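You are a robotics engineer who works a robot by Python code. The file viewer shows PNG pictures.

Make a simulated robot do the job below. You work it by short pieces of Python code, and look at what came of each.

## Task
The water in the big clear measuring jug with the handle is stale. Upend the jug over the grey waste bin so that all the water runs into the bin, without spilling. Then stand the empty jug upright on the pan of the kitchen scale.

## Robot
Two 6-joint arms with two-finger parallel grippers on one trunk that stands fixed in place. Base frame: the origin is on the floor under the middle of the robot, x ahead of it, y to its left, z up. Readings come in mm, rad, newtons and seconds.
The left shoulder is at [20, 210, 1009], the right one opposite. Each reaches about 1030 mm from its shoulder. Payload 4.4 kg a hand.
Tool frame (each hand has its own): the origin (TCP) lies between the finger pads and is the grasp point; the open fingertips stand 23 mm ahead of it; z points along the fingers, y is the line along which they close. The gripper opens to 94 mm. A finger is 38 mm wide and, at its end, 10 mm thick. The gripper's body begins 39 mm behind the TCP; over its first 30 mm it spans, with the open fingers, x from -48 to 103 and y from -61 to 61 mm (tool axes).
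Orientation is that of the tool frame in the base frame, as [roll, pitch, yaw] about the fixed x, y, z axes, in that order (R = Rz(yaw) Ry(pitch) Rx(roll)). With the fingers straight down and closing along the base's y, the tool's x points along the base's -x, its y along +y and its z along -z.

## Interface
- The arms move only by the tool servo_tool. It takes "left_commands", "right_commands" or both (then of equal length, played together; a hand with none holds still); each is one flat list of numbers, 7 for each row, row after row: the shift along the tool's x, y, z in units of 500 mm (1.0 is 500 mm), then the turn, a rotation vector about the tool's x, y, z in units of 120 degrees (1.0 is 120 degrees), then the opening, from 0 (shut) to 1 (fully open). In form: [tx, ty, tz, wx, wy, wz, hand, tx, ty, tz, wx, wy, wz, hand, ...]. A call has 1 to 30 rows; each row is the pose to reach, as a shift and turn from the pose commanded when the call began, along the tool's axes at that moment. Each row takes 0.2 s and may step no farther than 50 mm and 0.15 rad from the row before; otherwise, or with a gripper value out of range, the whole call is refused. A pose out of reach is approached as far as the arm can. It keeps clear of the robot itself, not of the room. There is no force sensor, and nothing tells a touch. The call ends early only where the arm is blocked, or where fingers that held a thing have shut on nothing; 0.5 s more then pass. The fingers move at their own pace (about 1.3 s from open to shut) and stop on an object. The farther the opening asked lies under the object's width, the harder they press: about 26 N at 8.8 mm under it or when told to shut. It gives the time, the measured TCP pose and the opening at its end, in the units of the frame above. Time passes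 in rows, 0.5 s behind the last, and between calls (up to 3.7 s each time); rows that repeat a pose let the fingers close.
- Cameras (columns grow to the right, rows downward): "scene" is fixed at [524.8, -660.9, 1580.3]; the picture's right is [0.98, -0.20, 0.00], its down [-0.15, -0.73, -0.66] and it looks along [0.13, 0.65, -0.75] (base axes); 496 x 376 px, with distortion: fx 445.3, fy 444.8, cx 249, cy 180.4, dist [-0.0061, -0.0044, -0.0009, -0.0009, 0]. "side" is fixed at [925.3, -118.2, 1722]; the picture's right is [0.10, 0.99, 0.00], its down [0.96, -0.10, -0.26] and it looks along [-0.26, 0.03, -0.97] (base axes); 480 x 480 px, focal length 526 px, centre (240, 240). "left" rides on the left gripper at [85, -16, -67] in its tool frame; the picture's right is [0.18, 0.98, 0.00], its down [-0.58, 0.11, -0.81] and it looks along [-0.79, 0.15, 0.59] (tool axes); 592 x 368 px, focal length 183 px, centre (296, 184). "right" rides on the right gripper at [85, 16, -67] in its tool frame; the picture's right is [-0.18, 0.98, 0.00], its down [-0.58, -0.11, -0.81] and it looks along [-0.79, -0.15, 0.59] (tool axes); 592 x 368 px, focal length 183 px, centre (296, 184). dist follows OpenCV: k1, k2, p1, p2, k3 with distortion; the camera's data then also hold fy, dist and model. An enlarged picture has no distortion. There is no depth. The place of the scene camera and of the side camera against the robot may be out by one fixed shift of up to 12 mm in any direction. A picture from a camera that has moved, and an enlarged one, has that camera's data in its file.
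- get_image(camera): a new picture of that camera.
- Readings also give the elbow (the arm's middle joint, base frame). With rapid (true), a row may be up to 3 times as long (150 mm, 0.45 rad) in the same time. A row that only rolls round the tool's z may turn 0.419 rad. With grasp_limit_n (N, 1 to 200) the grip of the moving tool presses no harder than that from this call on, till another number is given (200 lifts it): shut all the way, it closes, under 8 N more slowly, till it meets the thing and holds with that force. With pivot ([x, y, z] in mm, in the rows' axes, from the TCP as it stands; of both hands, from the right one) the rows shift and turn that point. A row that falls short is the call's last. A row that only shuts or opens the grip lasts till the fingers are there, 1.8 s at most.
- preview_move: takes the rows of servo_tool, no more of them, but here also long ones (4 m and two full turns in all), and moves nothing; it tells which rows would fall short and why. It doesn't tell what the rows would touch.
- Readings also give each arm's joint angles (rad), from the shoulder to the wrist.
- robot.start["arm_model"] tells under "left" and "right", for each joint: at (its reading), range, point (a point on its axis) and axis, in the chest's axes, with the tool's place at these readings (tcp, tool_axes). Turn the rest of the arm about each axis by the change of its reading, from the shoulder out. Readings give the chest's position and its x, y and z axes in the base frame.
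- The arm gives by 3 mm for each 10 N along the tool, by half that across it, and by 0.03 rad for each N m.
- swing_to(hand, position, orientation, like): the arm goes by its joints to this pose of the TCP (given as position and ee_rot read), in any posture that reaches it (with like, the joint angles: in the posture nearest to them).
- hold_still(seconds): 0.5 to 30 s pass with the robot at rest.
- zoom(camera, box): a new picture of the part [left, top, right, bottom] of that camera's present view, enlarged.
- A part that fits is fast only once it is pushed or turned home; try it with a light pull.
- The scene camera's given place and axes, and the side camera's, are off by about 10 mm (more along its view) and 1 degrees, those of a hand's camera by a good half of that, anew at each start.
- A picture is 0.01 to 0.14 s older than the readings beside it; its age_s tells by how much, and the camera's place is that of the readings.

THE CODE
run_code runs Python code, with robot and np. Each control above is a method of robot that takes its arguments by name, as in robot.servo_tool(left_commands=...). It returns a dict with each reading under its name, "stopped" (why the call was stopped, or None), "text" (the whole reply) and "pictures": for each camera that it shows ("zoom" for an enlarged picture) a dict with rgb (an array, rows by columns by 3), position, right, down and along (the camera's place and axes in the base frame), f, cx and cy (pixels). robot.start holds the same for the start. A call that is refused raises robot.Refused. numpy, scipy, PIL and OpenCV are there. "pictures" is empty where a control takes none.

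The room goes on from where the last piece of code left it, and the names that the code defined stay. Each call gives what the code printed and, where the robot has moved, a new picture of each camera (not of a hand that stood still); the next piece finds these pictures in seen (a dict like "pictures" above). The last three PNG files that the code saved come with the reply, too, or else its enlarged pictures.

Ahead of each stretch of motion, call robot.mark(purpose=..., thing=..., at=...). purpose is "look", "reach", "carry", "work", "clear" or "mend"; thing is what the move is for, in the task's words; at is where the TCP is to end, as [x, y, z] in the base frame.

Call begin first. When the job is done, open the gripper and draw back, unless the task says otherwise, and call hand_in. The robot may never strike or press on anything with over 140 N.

Request:
begin()

```text
The code runs in /workdir/runs/start0.
time: 0.0
left_position: [713.4, 261.5, 1052.5]
left_ee_rot: [-3.141, 0.0, -3.141]
left_gripper_width: 94.2
left_joint angles: [-0.134, 0.693, 0.0, 1.349, -0.377, 1.175, 0.293]
left_elbow: [344.3, 283.8, 1337.8]
right_position: [580.9, -208.5, 1053.0]
right_ee_rot: [3.141, -0.002, 3.141]
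right_gripper_width: 93.8
right_joint angles: [-0.25, 0.449, 0.0, 1.852, -0.414, 0.972, 0.506]
right_elbow: [252.8, -292.0, 1409.4]
chest position: [0.3, 0.7, 1008.3]
chest axes: [[1.0, 0.0, 0.0], [0.0, 1.0, 0.0], [0.0, 0.0, 1.0]]
at 0 s; pictures: scene, right, left, side
```

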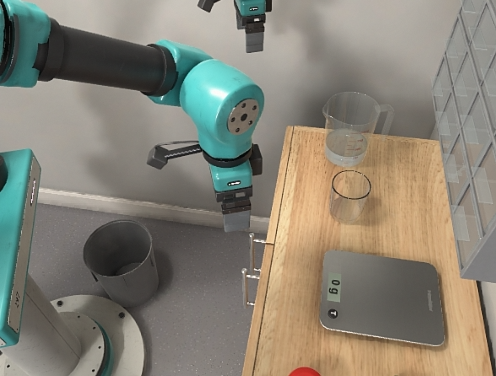

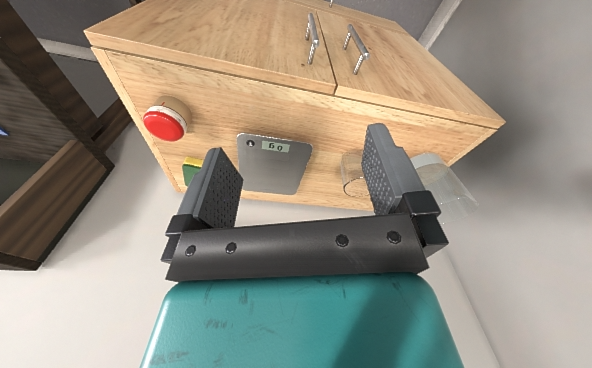

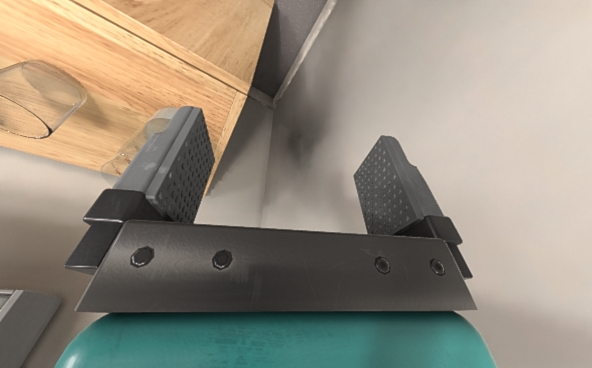

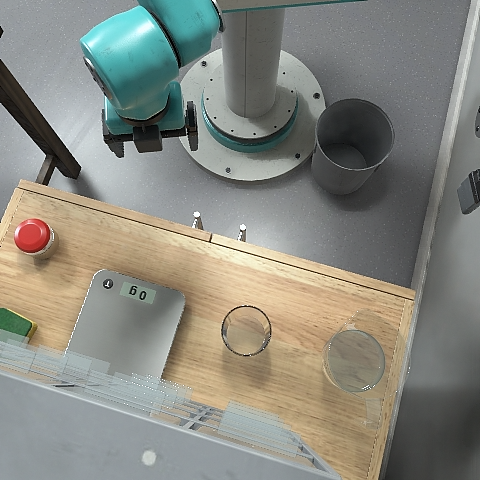

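```python
import json
from PIL import Image
s=robot.start
print(s.keys())
print(s['text'])
print(json.dumps(s['arm_model'],default=lambda o:o.tolist() if hasattr(o,'tolist') else str(o),indent=0)[:4000].replace('\n',' '))
for k,p in s['pictures'].items():
    print(k,{a:b for a,b in p.items() if a!='rgb'})
z1=robot.zoom(camera='scene',box=[300,75,420,185])
z2=robot.zoom(camera='side',box=[300,295,440,435])
z3=robot.zoom(camera='side',box=[295,80,415,200])
for z in (z1,z2,z3): print({a:(b if a!='rgb' else b.shape) for a,b in z['pictures']['zoom'].items()})
```

```text
dict_keys(['stopped', 'text', 'time', 'left_position', 'left_ee_rot', 'left_gripper_width', 'left_joint angles', 'left_elbow', 'right_position', 'right_ee_rot', 'right_gripper_width', 'right_joint angles', 'right_elbow', 'chest position', 'chest axes', 'pictures', 'arm_model'])
time: 0.0
left_position: [713.4, 261.5, 1052.5]
left_ee_rot: [-3.141, 0.0, -3.141]
left_gripper_width: 94.2
left_joint angles: [-0.134, 0.693, 0.0, 1.349, -0.377, 1.175, 0.293]
left_elbow: [344.3, 283.8, 1337.8]
right_position: [580.9, -208.5, 1053.0]
right_ee_rot: [3.141, -0.002, 3.141]
right_gripper_width: 93.8
right_joint angles: [-0.25, 0.449, 0.0, 1.852, -0.414, 0.972, 0.506]
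right_elbow: [252.8, -292.0, 1409.4]
chest position: [0.3, 0.7, 1008.3]
chest axes: [[1.0, 0.0, 0.0], [0.0, 1.0, 0.0], [0.0, 0.0, 1.0]]
{ "left": { "at": [ -0.13404, 0.69237, 0.0, 1.34879, -0.37629, 1.17496, 0.29269 ], "range": [ [ -2.25147, 2.25147 ], [ -1.46608, 2.05949 ], [ 0.0, 0.0 ], [ 0.03491, 2.56563 ], [ -2.86234, 2.86234 ], [ -2.00713, 2.00713 ], [ -3.00197, 3.00197 ] ], "point": [ [ 20.0, 148.4, -167.7 ], [ 20.0, 209.6, 0.0 ], [ 108.7, 235.4, 105.5 ], [ 347.1, 282.6, 328.7 ], [ 470.2, 261.2, 318.2 ], [ 713.2, 261.4, 221.2 ], [ 713.2, 261.4, 151.2 ] ], "axis": [ [ 0.0, 0.3429, 0.9394 ], [ 0.1336, 0.9309, -0.3398 ], [ 0.0, 0.0, 0.0 ], [ 0.1336, 0.9309, -0.3398 ], [ -0.8834, 0.2673, 0.3849 ], [ 0.2893, 0.9572, -0.0008 ], [ -0.0004, 0.001, 1.0 ] ], "slides": [ false, false, false, false, false, false, false ], "tcp": [ 713.2, 261.3, 44.2 ], "tool_axes": [ [ -1.0, 0.0009, -0.0004 ], [ 0.0009, 1.0, -0.0009 ], [ 0.0004, -0.001, -1.0 ] ] }, "right": { "at": [ -0.24923, 0.44925, 0.0, 1.8511, -0.41382, 0.9725, 0.50684 ], "range": [ [ -2.25147, 2.25147 ], [ -1.46608, 2.05949 ], [ 0.0, 0.0 ], [ 0.03491, 2.56563 ], [ -2.86234, 2.86234 ], [ -2.00713, 2.00713 ], [ -3.00197, 3.00197 ] ], "point": [ [ 20.0, -148.4, -167.7 ], [ 20.0, -209.6, 0.0 ], [ 79.0, -238.8, 123.8 ], [ 252.6, -292.3, 399.2 ], [ 364.7, -248.9, 363.5 ], [ 581.0, -209.6, 221.7 ], [ 581.0, -209.6, 151.7 ] ], "axis": [ [ 0.0, 0.3429, -0.9394 ], [ -0.2466, 0.9104, 0.3323 ], [ 0.0, 0.0, 0.0 ], [ -0.2466, 0.9104, 0.3323 ], [ 0.7225, 0.4012, -0.5631 ], [ -0.4855, 0.8743, 0.0 ], [ 0.0001, 0.0001, -1.0 ] ], "slides": [ false, false, false, false, false, false, false ], "tcp": [ 581.0, -209.6, 44.7 ], "tool_axes": [ [ -1.0, 0.0, -0.0001 ], [ 0.0, 1.0, 0.0001 ], [ 0.0001, 0.0001, -1.0 ] ] } }
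scene {'position': array([ 524.8, -660.9, 1580.3]), 'right': array([ 0.9792, -0.2029,  0.    ]), 'down': array([-0.1518, -0.7328, -0.6633]), 'along': array([ 0.1346,  0.6495, -0.7484]), 'f': 445.3, 'cx': 249.0, 'cy': 180.4, 'fy': 444.8, 'dist': array([-0.0061, -0.0044, -0.0009, -0.0009,  0.    ]), 'model': 'radial', 'age_s': 0.1}
right {'position': array([ 496.1, -193.5, 1120.5]), 'right': array([ 0.1844,  0.9828, -0.0026]), 'down': array([ 0.5817, -0.107 ,  0.8063]), 'along': array([ 0.7922, -0.1502, -0.5915]), 'f': 182.6, 'cx': 296.0, 'cy': 184.0, 'age_s': 0.07}
left {'position': array([ 629.5,  246.3, 1119.7]), 'right': array([-0.1828,  0.9832, -0.002 ]), 'down': array([0.5813, 0.1097, 0.8062]), 'along': array([ 0.7929,  0.1462, -0.5916]), 'f': 182.6, 'cx': 296.0, 'cy': 184.0, 'age_s': 0.069}
side {'position': array([ 925.3, -118.2, 1722. ]), 'right': array([0.1036, 0.9946, 0.    ]), 'down': array([ 0.9603, -0.1   , -0.2605]), 'along': array([-0.2591,  0.027 , -0.9655]), 'f': 525.9, 'cx': 240.0, 'cy': 240.0, 'age_s': 0.084}
{'position': array([ 524.8, -660.9, 1580.3]), 'right': array([ 0.9792, -0.2029,  0.    ]), 'down': array([-0.1518, -0.7328, -0.6633]), 'along': array([ 0.1346,  0.6495, -0.7484]), 'f': 1514.9, 'cx': -130.5, 'cy': 359.3, 'age_s': 0.1, 'rgb': (375, 496, 3)}
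{'position': array([ 925.3, -118.2, 1722. ]), 'right': array([0.1036, 0.9946, 0.    ]), 'down': array([ 0.9603, -0.1   , -0.2605]), 'along': array([-0.2591,  0.027 , -0.9655]), 'f': 1803.2, 'cx': -205.7, 'cy': -188.6, 'age_s': 0.084, 'rgb': (480, 480, 3)}
{'position': array([ 925.3, -118.2, 1722. ]), 'right': array([0.1036, 0.9946, 0.    ]), 'down': array([ 0.9603, -0.1   , -0.2605]), 'along': array([-0.2591,  0.027 , -0.9655]), 'f': 2103.8, 'cx': -220.0, 'cy': 640.0, 'age_s': 0.084, 'rgb': (480, 480, 3)}
at 0 s; pictures: 002_zoom.png, 003_zoom.png, 004_zoom.png
```

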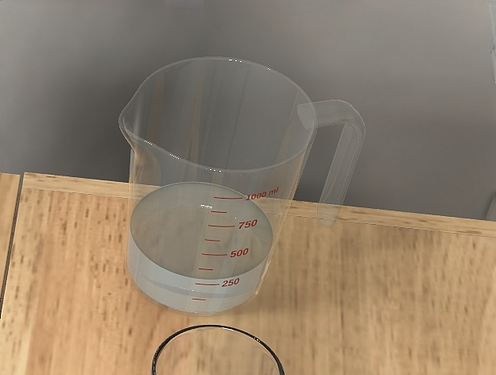

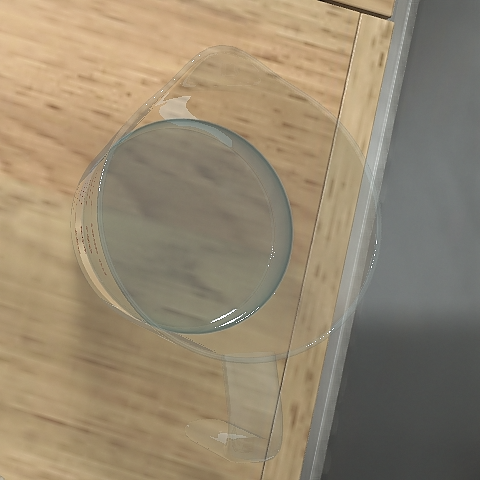

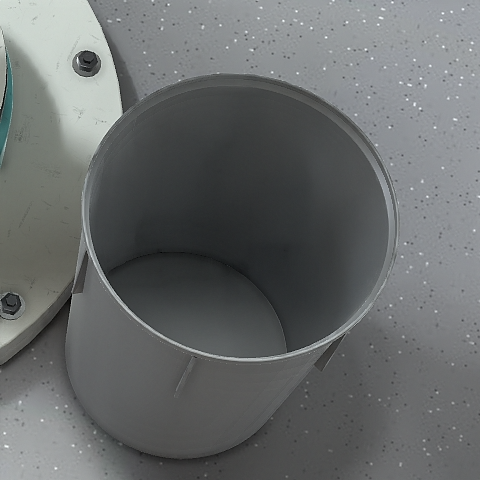

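```python
import cv2
from scipy.spatial.transform import Rotation as Rot
from scipy.optimize import least_squares
P0=s['pictures']
def ray(p,u,v):
    fx=p['f']; fy=p.get('fy',fx)
    if 'dist' in p and p['dist'] is not None:
        K=np.array([[fx,0,p['cx']],[0,fy,p['cy']],[0,0,1]])
        x,y=cv2.undistortPoints(np.array([[[u,v]]],float),K,np.array(p['dist']))[0,0]
    else:
        x=(u-p['cx'])/fx; y=(v-p['cy'])/fy
    d=x*np.array(p['right'])+y*np.array(p['down'])+np.array(p['along'])
    return np.array(p['position'],float),d/np.linalg.norm(d)
def proj(p,X):
    X=np.atleast_2d(X)-np.array(p['position'])
    z=X@p['along']; x=X@p['right']/z; y=X@p['down']/z
    if 'dist' in p and p['dist'] is not None:
        k1,k2,p1,p2,k3=p['dist']; r2=x*x+y*y; f=1+k1*r2+k2*r2*r2+k3*r2**3
        x,y=x*f+2*p1*x*y+p2*(r2+2*x*x), y*f+p1*(r2+2*y*y)+2*p2*x*y
    return np.stack([p['cx']+p['f']*x,p['cy']+p.get('fy',p['f'])*y],1)
def tri(*obs):
    A=np.zeros((3,3));b=np.zeros(3);rs=[]
    for p,u,v in obs:
        o,d=ray(p,u,v);M=np.eye(3)-np.outer(d,d);A+=M;b+=M@o;rs.append((o,M))
    X=np.linalg.solve(A,b)
    return X.round(1),[round(np.linalg.norm(M@(X-o)),1) for o,M in rs]
def onz(p,u,v,z):
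    o,d=ray(p,u,v);return (o+d*(z-o[2])/d[2]).round(1)
def up(p,name,k=2):
    im=Image.fromarray(p['rgb']); im.resize((im.width*k,im.height*k),Image.LANCZOS).save(name)
Z1=z1['pictures']['zoom'];Z2=z2['pictures']['zoom'];Z3=z3['pictures']['zoom']
print('spout',tri((Z1,120,122),(Z2,219,46)))
print('counter corner',tri((P0['scene'],287,126),(P0['side'],415,291)))
print('scale button',tri((P0['scene'],333.5,313.5),(P0['side'],108,284)))
up(P0['scene'],'a.png',3);up(P0['side'],'b.png',2);up(P0['left'],'c.png',2)
```

```text
spout (array([842.5,  74.6, 934.7]), [np.float64(4.5), np.float64(4.5)])
counter corner (array([804.9, 209.4, 780.1]), [np.float64(5.5), np.float64(5.5)])
scale button (array([ 742.5, -337. ,  808.5]), [np.float64(8.4), np.float64(8.4)])
at 0 s; pictures: a.png, b.png, c.png
```

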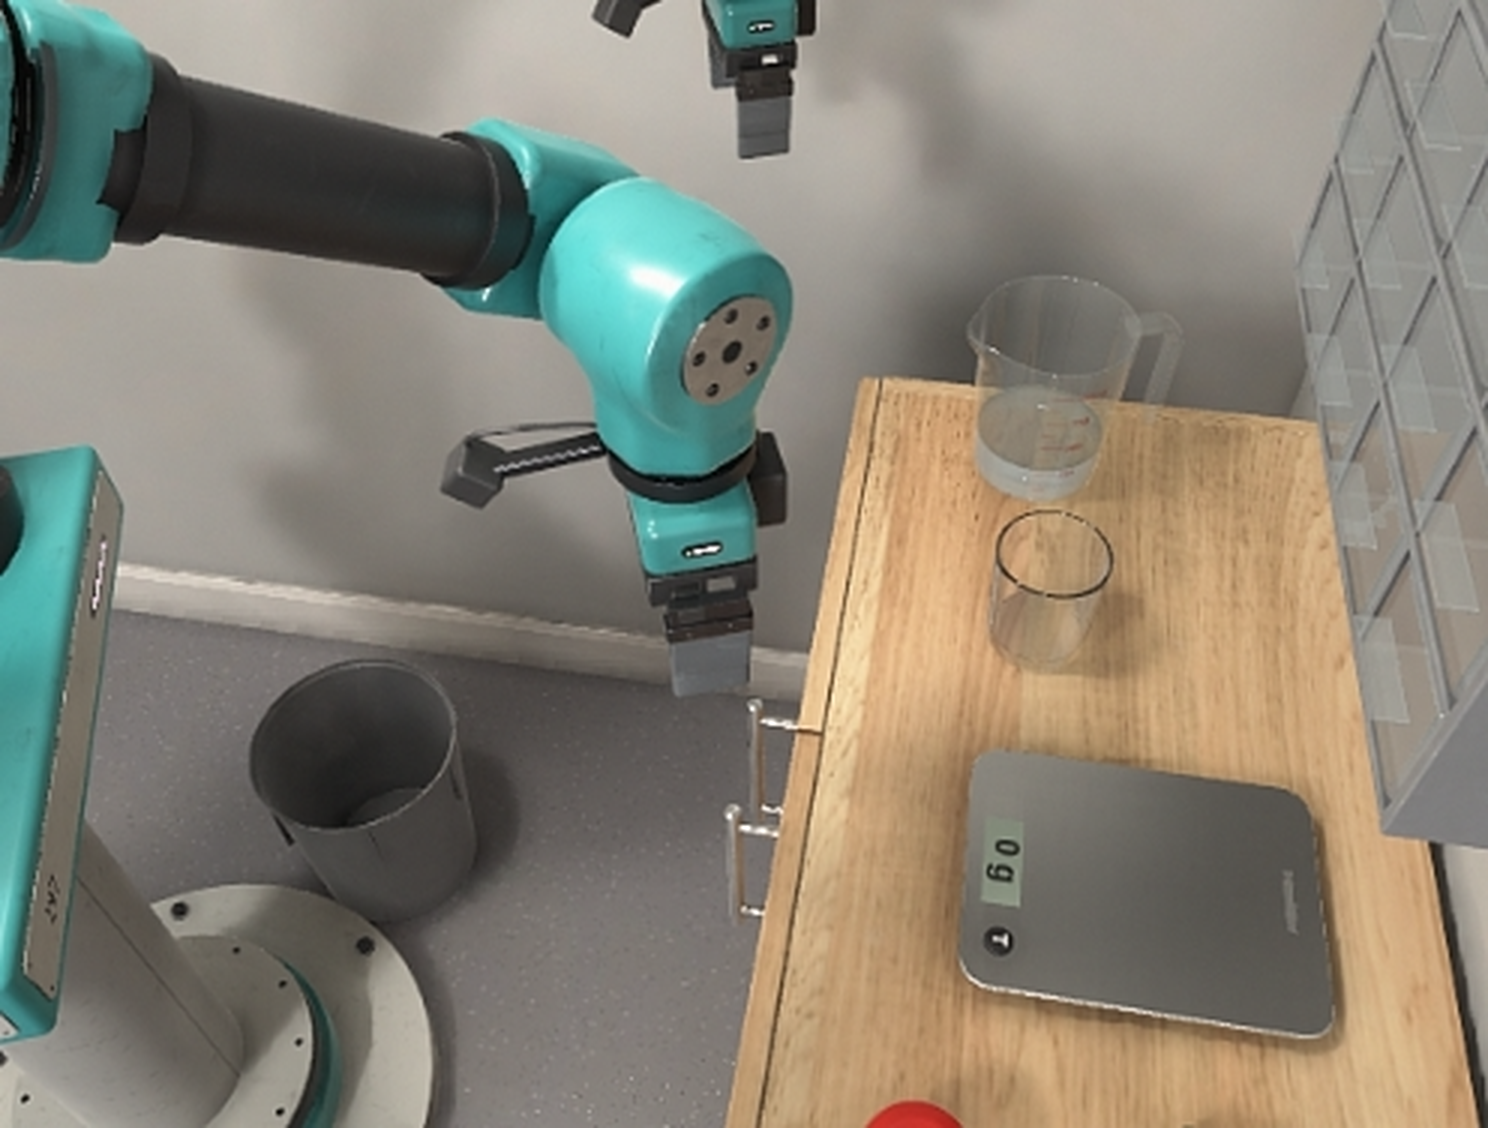

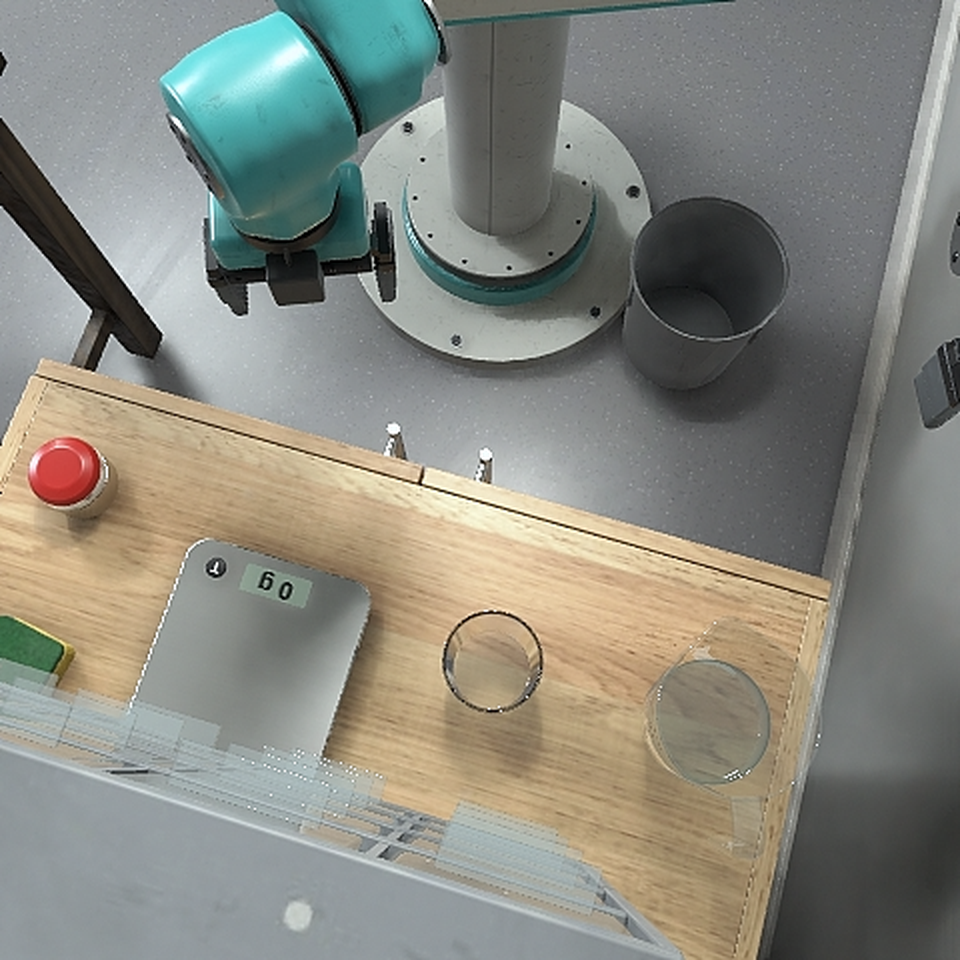

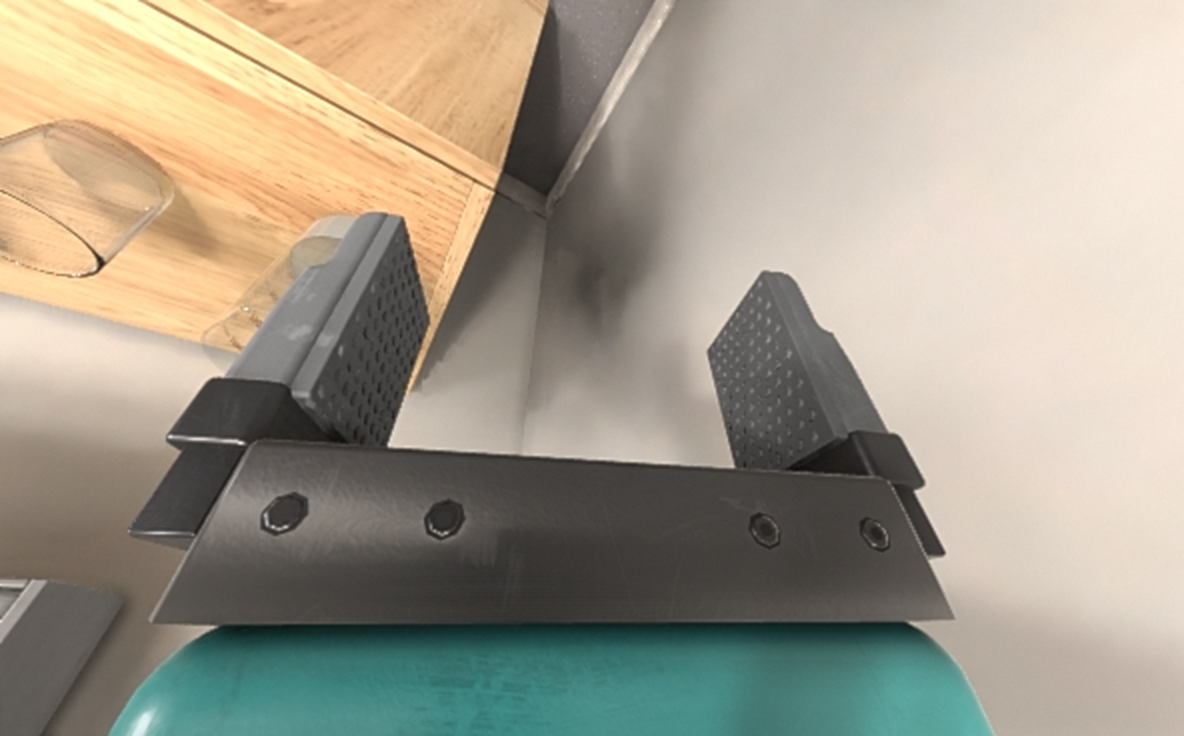

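```python
def zm(cam,box):
    return robot.zoom(camera=cam,box=box)['pictures']['zoom']
Z4=zm('scene',[355,90,405,145]); Z5=zm('right',[400,135,500,225]); Z6=zm('left',[80,90,200,190])
up(Z4,'a.png',2);up(Z5,'b.png',2);up(Z6,'c.png',2)
```

```text
at 0 s; pictures: a.png, b.png, c.png
```

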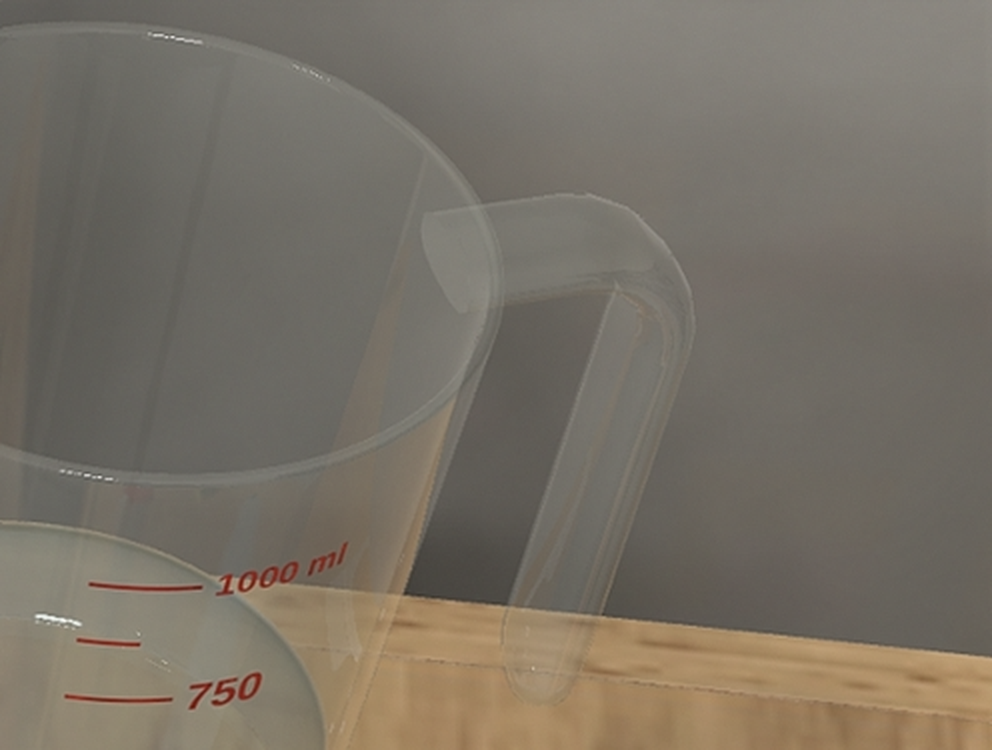

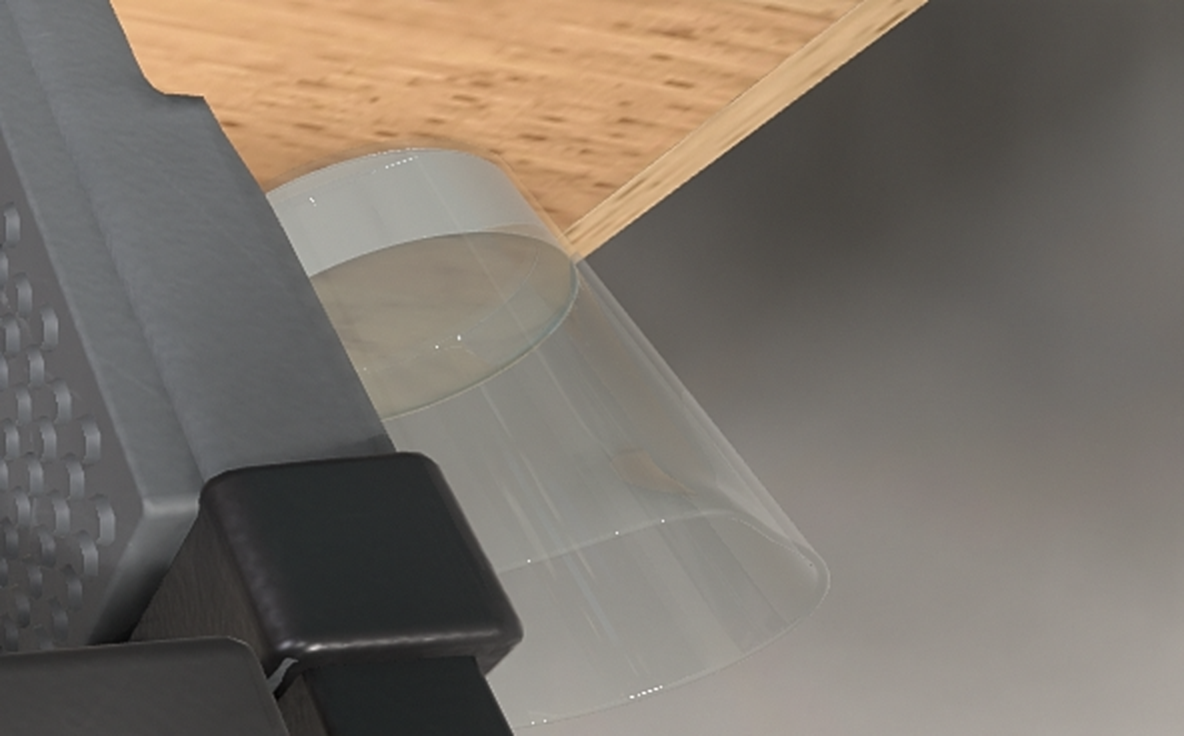

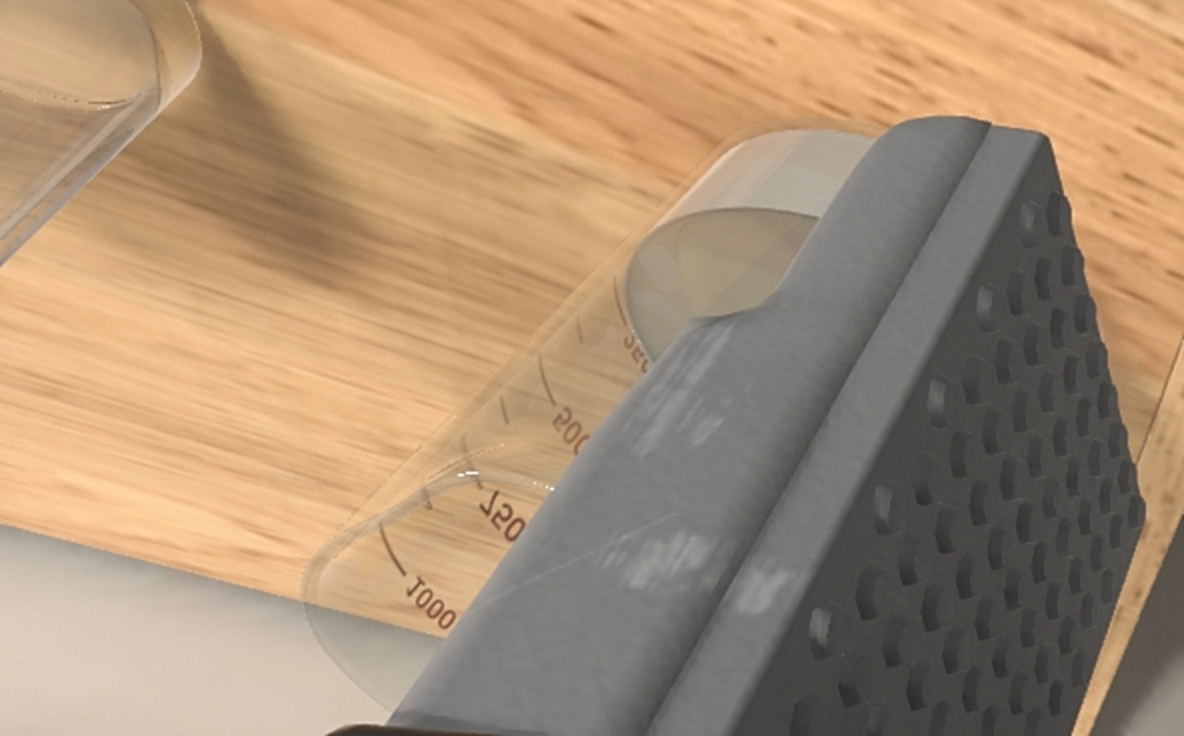

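```python
from PIL import ImageDraw
def tile(cam,u,v,h=20):
    H,W=P0[cam]['rgb'].shape[:2]
    hw=h*W/H
    l=min(max(u-hw,0),W-2*hw); t=min(max(v-h,0),H-2*h)
    return zm(cam,[l,t,l+2*hw,t+2*h])
def montage(ps,name,cols=3):
    H,W=ps[0]['rgb'].shape[:2]; rows=(len(ps)+cols-1)//cols
    im=Image.new('RGB',(W*cols,H*rows))
    for i,p in enumerate(ps): im.paste(Image.fromarray(p['rgb']),((i%cols)*W,(i//cols)*H))
    im.save(name)
    def f(u,v):
        i=int(v//H)*cols+int(u//W); return (ps[i],u%W,v%H)
    return f
Tsc=[tile('scene',*a) for a in [(290,130),(260,255,28),(335,298,28),(235,220),(255,42),(90,308,35)]]
Tsd=[tile('side',*a) for a in [(410,293),(220,228,32),(128,290,32),(150,135,55),(465,195),(262,125,70)]]
Tr=[tile('right',*a) for a in [(497,122),(335,72,30),(268,146,20),(92,38)]]
msc=montage(Tsc,'a.png');msd=montage(Tsd,'b.png');mr=montage(Tr+[tile('left',245,93),tile('left',40,310,40)],'c.png',2)
```

```text
at 0 s; pictures: a.png, b.png, c.png
```

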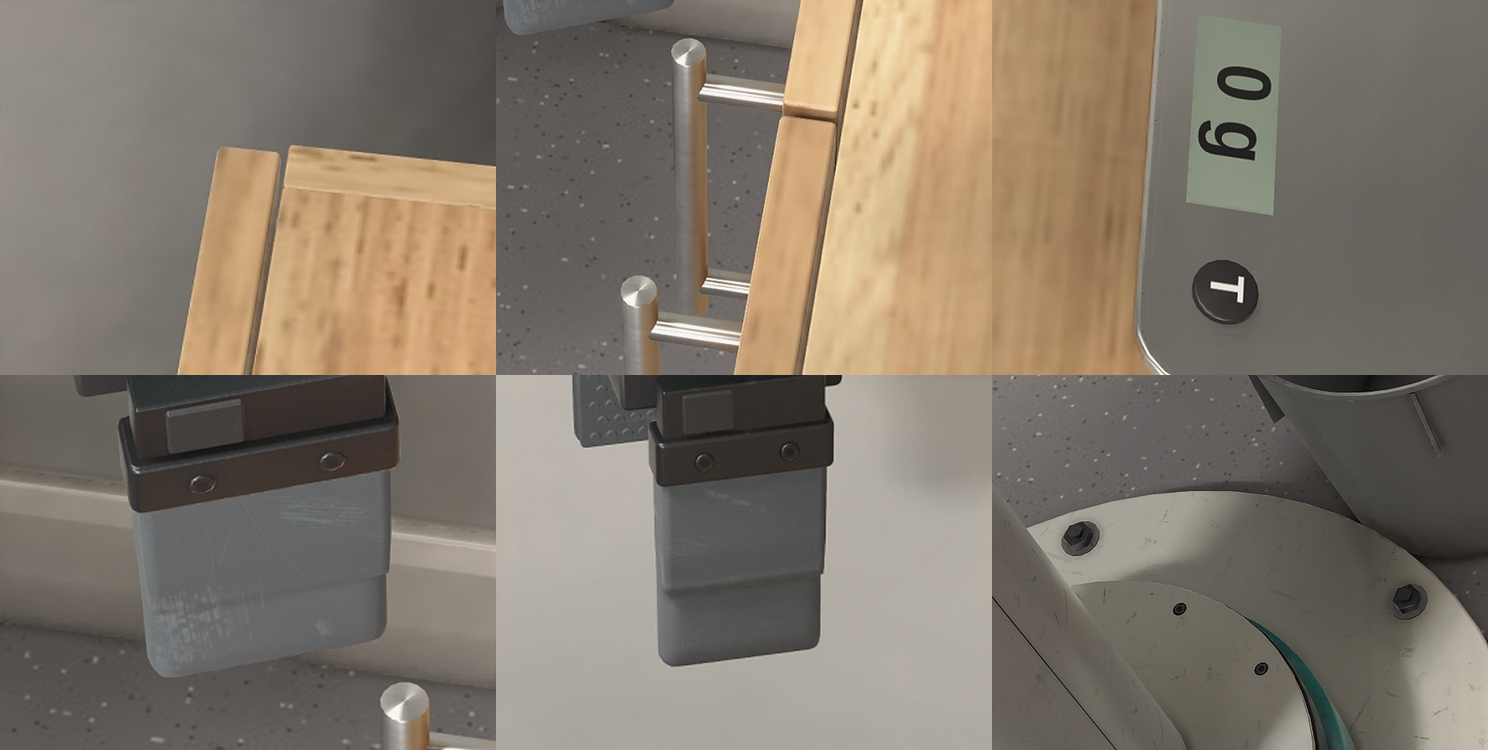

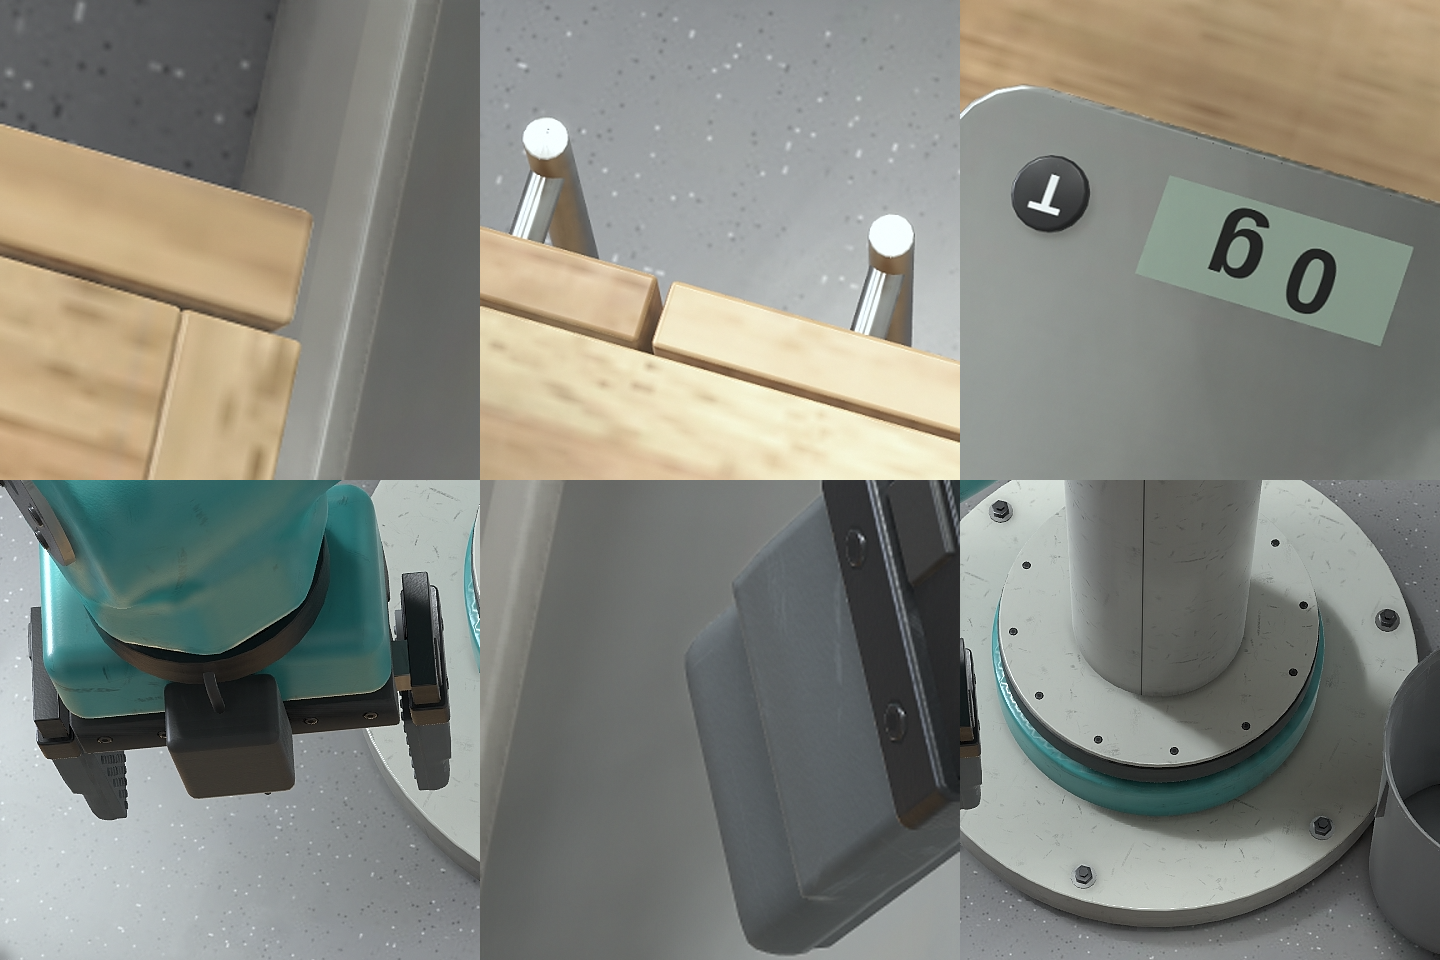

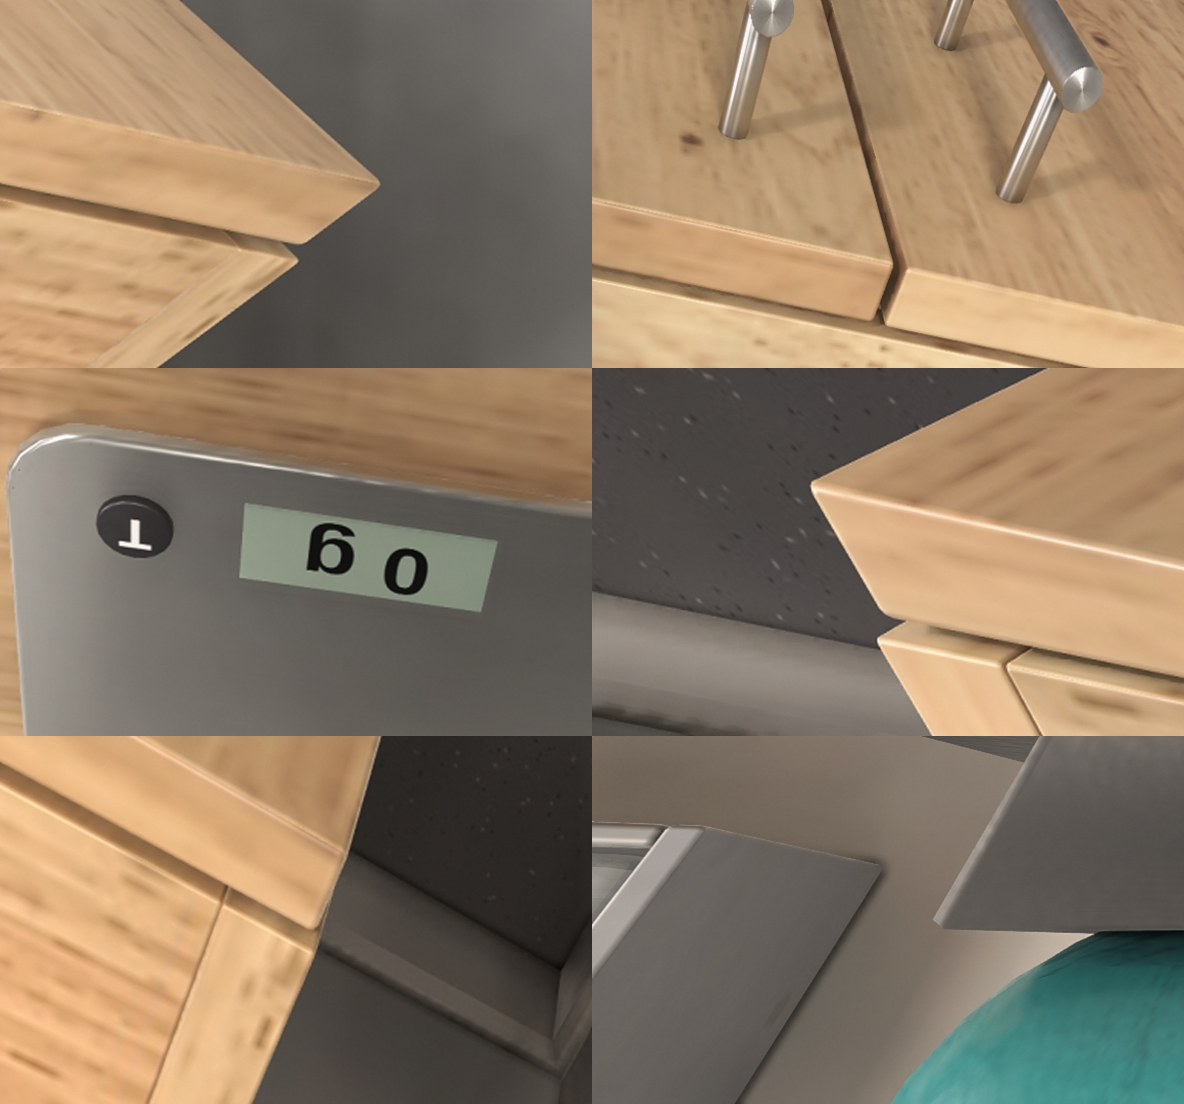

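```python
obs={
'doorL':[('scene',*msc(218,147)),('side',*msd(312,213)),('right',*mr(379,183)),('left',*mr(347,853))],
'topL':[('scene',*msc(290,145)),('side',*msd(299,343)),('right',*mr(298,261)),('left',*mr(315,951))],
'topLi':[('scene',*msc(284,186)),('side',*msd(183,310)),('left',*mr(221,904))],
'hL':[('scene',*msc(688,52)),('side',*msd(891,235)),('right',*mr(1080,89))],
'hR':[('scene',*msc(638,291)),('side',*msd(545,138)),('right',*mr(771,15))],
'gap':[('scene',*msc(781,115)),('side',*msd(656,277)),('right',*mr(891,263))],
'd1':[('scene',*msc(1198,15)),('side',*msd(1413,247)),('right',*mr(498,541))],
'd2':[('scene',*msc(1281,27)),('side',*msd(1381,346)),('right',*mr(482,611))],
'd3':[('scene',*msc(1273,215)),('side',*msd(1136,273)),('right',*mr(240,577))],
'd4':[('scene',*msc(1186,202)),('side',*msd(1171,176)),('right',*mr(245,504))],
'T':[('scene',*msc(1241,291)),('side',*msd(1044,209)),('right',*mr(135,546))],
'b1':[('scene',*msc(1079,533)),('side',*msd(1389,618))],
'b2':[('scene',*msc(1407,596)),('side',*msd(1323,826))],
'b3':[('side',*msd(1084,873))],'b4':[('side',*msd(1001,507))],
's1':[('scene',*msc(704,462)),('side',*msd(856,548))],
's2':[('scene',*msc(790,451)),('side',*msd(896,722))],
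'fr':[('scene',*msc(268,660))],
'fl':[('scene',*msc(740,658)),('side',*msd(714,790))],
'fr1':[('side',*msd(112,818))],'fr2':[('side',*msd(432,789))],
'doorR':[('right',*mr(813,486)),('side',P0['side'],20.3,179.5)],
}
known={'fr':[581,-265,1031],'fl':[713.4,205.5,1030.5],'fr1':[599,-261,1031],'fr2':[599,-157,1031]}
cams=['scene','side','right','left']
def corr(p,c):
    q=dict(p); B=np.stack([p['right'],p['down'],p['along']],1)
    B2=B@Rot.from_rotvec(c[3:]).as_matrix()
    q['position']=np.array(p['position'])+B@c[:3]; q['right'],q['down'],q['along']=B2.T
    return q
def BA():
    names=list(obs)
    X0=[]
    for n in names:
        if n in known: X0.append(known[n])
        elif len(obs[n])>1: X0.append(tri(*[o[1:] for o in obs[n]])[0])
        else: X0.append(onz(*obs[n][0][1:],30))
    def res(x):
        C=dict(zip(cams,x[:24].reshape(4,6)));X=dict(zip(names,x[24:].reshape(-1,3)));r=[]
        for c in cams:
            st,sr=(10,0.012) if c in('scene','side') else (3.5,0.006)
            r+=list(C[c][:3]/st)+list(C[c][3:]/sr)
        for n in names:
            for c,p,u,v in obs[n]:
                r+=list((proj(corr(p,C[c]),X[n])[0]-[u,v])/p['f']/(0.0005 if c in('scene','side') else 0.0012))
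            if n in known: r+=list((X[n]-known[n])/1.5)
        B=np.array([X[b] for b in('b1','b2','b3','b4')]); rr=np.hypot(B[:,0],B[:,1])
        r+=list((rr-rr.mean())/1)+list((B[:,2]-B[:,2].mean())/0.5)+[(B[:,2].mean()-30)/15]
        r+=[(X['doorL'][2]-X['doorR'][2])/1,(X['doorL'][2]-X['gap'][2])/1,(X['hL'][2]-X['hR'][2])/1]
        return np.array(r)
    o=least_squares(res,np.r_[np.zeros(24),np.ravel(X0)],x_scale='jac')
    print('cost',o.cost,len(o.fun)-len(o.x),np.abs(o.fun).max())
    return dict(zip(cams,o.x[:24].reshape(4,6))),dict(zip(names,o.x[24:].reshape(-1,3)))
np.set_printoptions(suppress=True,precision=3,linewidth=160)
CC,XX=BA()
for c in cams: print(c,CC[c][:3],np.degrees(CC[c][3:]))
for n in XX: print(n,XX[n].round(1))
def fx(c,p): return corr(p,CC[c])
Z7=zm('scene',[70,205,175,320]); Z8=zm('scene',[400,0,496,300]); Z9=zm('side',[150,330,400,480])
up(Z7,'a.png',2);up(Z8,'b.png',2);up(Z9,'c.png',2)
```

```text
cost 13.073357415971008 62 2.278032554588707
scene [-4.225 -7.962  0.337] [ 0.112 -0.215  0.84 ]
side [-1.808 -1.789 -0.783] [-0.053 -0.31  -0.09 ]
right [ 0.354  1.124 -7.973] [-0.003  0.42   0.345]
left [3.406 2.437 3.246] [-0.217  0.248  0.045]
doorL [800.  202.3 796.4]
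topL [819.1 196.3 798.6]
topLi [812.5 179.3 799.6]
hL [639.  -90.3 753.4]
hR [ 604.4 -176.5  753.9]
gap [ 656.6 -149.9  796.8]
d1 [ 757.6 -253.3  818.1]
d2 [ 779.8 -262.1  817.7]
d3 [ 757.2 -317.6  818.1]
d4 [ 735.1 -308.7  818.3]
T [ 740.5 -337.8  820.6]
b1 [-25.8 243.5  52.1]
b2 [198.2 145.4  52.1]
b3 [224.5 -97.9  52.1]
b4 [-197.7 -145.5   52.1]
s1 [ 704.  200. 1085.]
s2 [ 724.1  199.8 1085.2]
fr [ 580.4 -265.4 1030.7]
fl [ 713.   204.7 1030. ]
fr1 [ 599.5 -261.3 1030.8]
fr2 [ 599.9 -156.6 1030.6]
doorR [ 515.1 -499.9  796.3]
at 0 s; pictures: a.png, b.png, c.png
```

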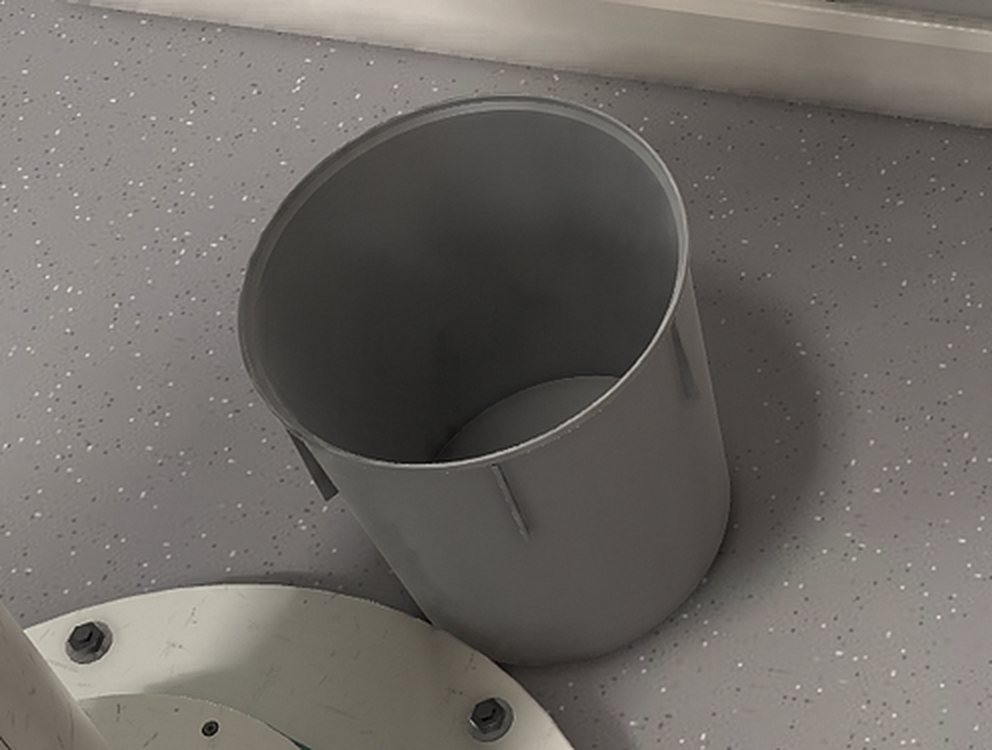

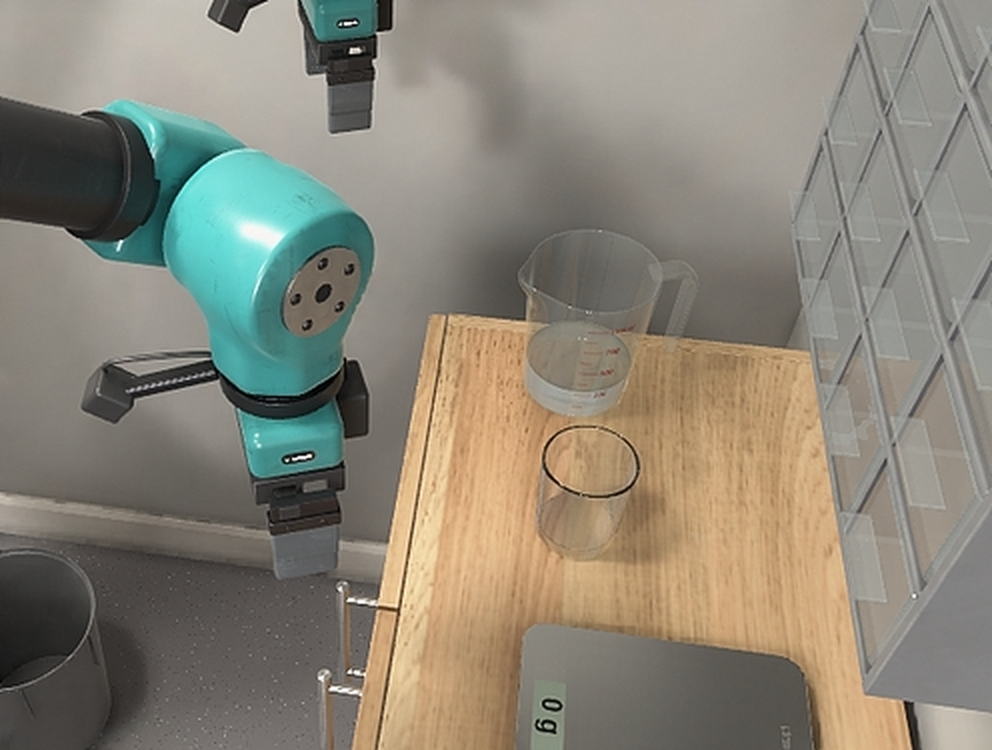

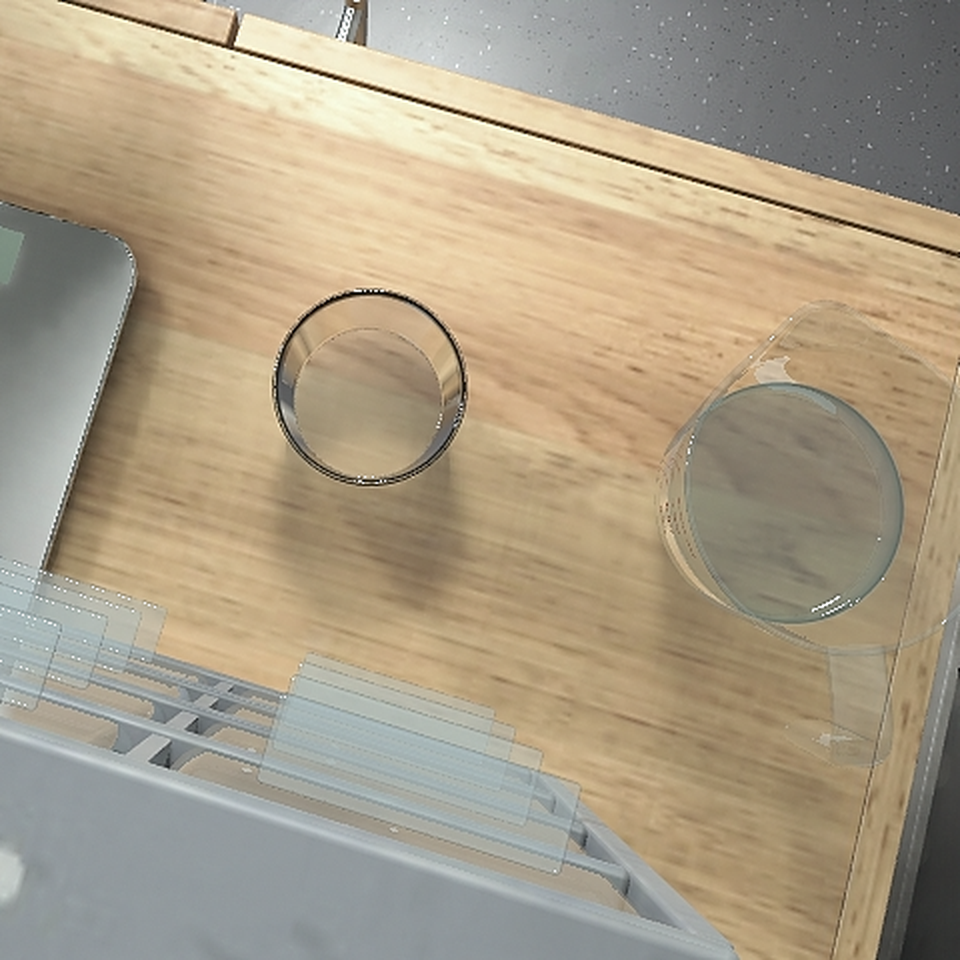

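```python
def fitcircle(sets,z0,fixz=False):
    def res(x):
        r=[]
        z=z0 if fixz else x[2]
        for p,pts in sets:
            for u,v in pts:
                o,d=ray(p,u,v);X=o+d*(z-o[2])/d[2];r.append(np.hypot(*(X[:2]-x[:2]))-x[3])
        return r
    p,pts=sets[0];c=np.mean([onz(p,u,v,z0) for u,v in pts],0)
    o=least_squares(res,[*c,50]);return o.x.round(1),np.abs(o.fun).max().round(1)
h=lambda L:[(u/2,v/2) for u,v in L]
sc=fx('scene',P0['scene']);sd=fx('side',P0['side']);lc=fx('left',P0['left']);rc=fx('right',P0['right'])
z1c,z2c,z3c,z4c,z5c,z6c,z7c,z8c,z9c=[fx(c,p) for c,p in zip(['scene','side','side','scene','right','left','scene','scene','side'],[Z1,Z2,Z3,Z4,Z5,Z6,Z7,Z8,Z9])]
print('bin rim',fitcircle([(z7c,h([(238,322),(515,94),(690,245),(420,470),(600,406),(310,176),(640,136),(290,428)])),(z3c,[(82,205),(225,73),(399,225),(250,362),(340,337),(120,305),(130,108),(350,121)])],300))
print('bin base',fitcircle([(z7c,h([(540,666),(640,643),(705,577),(480,655)])),(z3c,[(180,459),(110,436),(72,390),(240,443)])],0,True))
print('jug rim',fitcircle([(z1c,[(215,56),(160,70),(280,76),(317,122),(290,163),(232,174),(180,163)]),(z2c,[(381,235),(340,325),(255,362),(190,345),(350,150),(370,185)])],950))
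print('water',fitcircle([(z1c,[(200,182),(130,228),(272,238),(205,280),(160,269),(250,198)]),(z2c,[(190,119),(293,230),(200,334),(98,215),(260,149),(268,300)])],835))
print('jug base',fitcircle([(z1c,[(195,318),(150,303),(240,306)]),(z2c,[(70,228),(85,283),(110,310),(80,180)]),(z5c,h([(420,146),(330,162),(480,153)])),(z6c,h([(790,118),(730,138)]))],799,True))
print('glass',fitcircle([(z8c,h([(590,425),(542,460),(640,465),(592,498)])),(z9c,h([(370,288),(272,388),(468,388),(370,487)]))],900))
print('spout',tri((z1c,120,122),(z2c,219,46),(z5c,722/2,511/2),(z6c,470/2,473/2)))
print('handle root top',tri((z4c,445/2,262/2),(z2c,251,352)))
print('handle outer',tri((z4c,680/2,285/2),(z2c,253,461)))
print('handle tip',tri((z4c,542/2,685/2),(z2c,205,430)))
print('scale corners',[onz(sc,u/3,v/3,818) for u,v in [(975,748),(1310,790),(1337,1038),(957,983)]])
print('wall floor',[onz(sd,u/2,v/2,0) for u,v in [(822,570),(875,280),(935,0)]],[onz(z7c,u/2,v/2,0) for u,v in [(70,5),(990,127)]],onz(lc,*(np.array([547,195])/2),0))
print('counter back',[onz(sc,u/3,v/3,799) for u,v in [(1428,845),(1482,1110)]],onz(z6c,0,262,799),onz(z6c,150,298,799))
```

```text
bin rim (array([238.1, 292.3, 267. , 119.7]), np.float64(1.5))
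bin base (array([239.4, 289.8,  -0. ,  97. ]), np.float64(2.2))
jug rim (array([908.5,  65. , 944.2,  59.6]), np.float64(2.8))
water (array([909.9,  69.4, 835.6,  49.9]), np.float64(4.3))
jug base (array([910.5,  64.6, 834.5,  48.5]), np.float64(3.0))
glass (array([ 847.7, -106.1,  891. ,   40.2]), np.float64(0.3))
spout (array([836.5,  67.3, 949.1]), [np.float64(0.2), np.float64(2.2), np.float64(3.8), np.float64(3.5)])
handle root top (array([965.5,  64.7, 931.6]), [np.float64(0.5), np.float64(0.5)])
handle outer (array([1009. ,   61. ,  921.4]), [np.float64(0.0), np.float64(0.0)])
handle tip (array([1003.6,   60.8,  830.5]), [np.float64(1.0), np.float64(1.0)])
scale corners [array([ 767.2, -201.5,  818. ]), array([ 971.2, -281.1,  818. ]), array([ 907.3, -435.2,  818. ]), array([ 704.1, -355.9,  818. ])]
wall floor [array([673.1, 466.3,   0. ]), array([166.1, 656.9,   0. ]), array([-402.6,  888.2,    0. ])] [array([-87.7, 771.5,  -0. ]), array([529.5, 524.3,   0. ])] [1258.8  225.6    0. ]
counter back [array([1037.4, -326.7,  799. ]), array([ 976.9, -486. ,  799. ])] [1079.7 -276.3  799. ] [1104.6 -200.3  799. ]
at 0 s; pictures: none, as the robot has not moved
```

```python
def circ(c,r,z,n=72):
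    a=np.linspace(0,2*np.pi,n,endpoint=False);return np.stack([c[0]+r*np.cos(a),c[1]+r*np.sin(a),z+0*a],1)
def overlay(p,sets,name,k=2,enh=False):
    a=p['rgb']
    if enh:
        lab=cv2.cvtColor(a,cv2.COLOR_RGB2LAB);lab[...,0]=cv2.createCLAHE(4,(4,4)).apply(lab[...,0]);a=cv2.cvtColor(lab,cv2.COLOR_LAB2RGB)
    im=Image.fromarray(a);im=im.resize((im.width*k,im.height*k),Image.LANCZOS);d=ImageDraw.Draw(im)
    for S,col in zip(sets,['red','lime','blue','magenta','cyan','yellow']*3):
        for u,v in proj(p,S)*k: d.ellipse([u-1.2,v-1.2,u+1.2,v+1.2],fill=col)
    im.save(name)
J=[909,65]
sets=[circ(J,59.5,945),circ(J,50,836),circ(J,49,799)]
overlay(z1c,sets,'a.png',3,True);overlay(z2c,sets,'b.png',2,True);overlay(z5c,sets,'c.png',2,True)
nn=np.array([0.9266,-0.376,0]);tt=np.array([0.376,0.9266,0])
m=mr(665,828); rk=tri((z8c,797/2,228/2),(fx('left',m[0]),m[1],m[2]));print('rack BFL',rk,rk[0]@nn,rk[0]@tt)
def onn(p,u,v,nv):
    o,d=ray(p,u,v);X=o+d*(nv-o@nn)/(d@nn);return X.round(),round(X@tt)
for nv in (900,930,960): print(nv,onn(z8c,866/2,694/2,nv),onn(z9c,735/2,948/2,nv),onn(fx('left',m[0]),m[1],m[2],nv))
m=mr(882,864);print(onn(fx('left',m[0]),m[1],m[2],1100))
```

```text
rack BFL (array([ 987.2,  -76.4, 1086.2]), [np.float64(3.7), np.float64(3.7)]) 943.46592 300.39496
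900 (array([ 778., -476., 1176.]), -149) (array([ 922., -121., 1731.]), 235) (array([ 954.,  -43., 1092.]), 319)
930 (array([ 823., -445., 1104.]), -103) (array([ 972.,  -77., 1450.]), 294) (array([ 977.,  -65., 1090.]), 308)
960 (array([ 868., -414., 1032.]), -57) (array([1022.,  -33., 1169.]), 354) (array([1001.,  -86., 1088.]), 297)
(array([1137., -124., 1089.]), 312)
at 0 s; pictures: a.png, b.png, c.png
```

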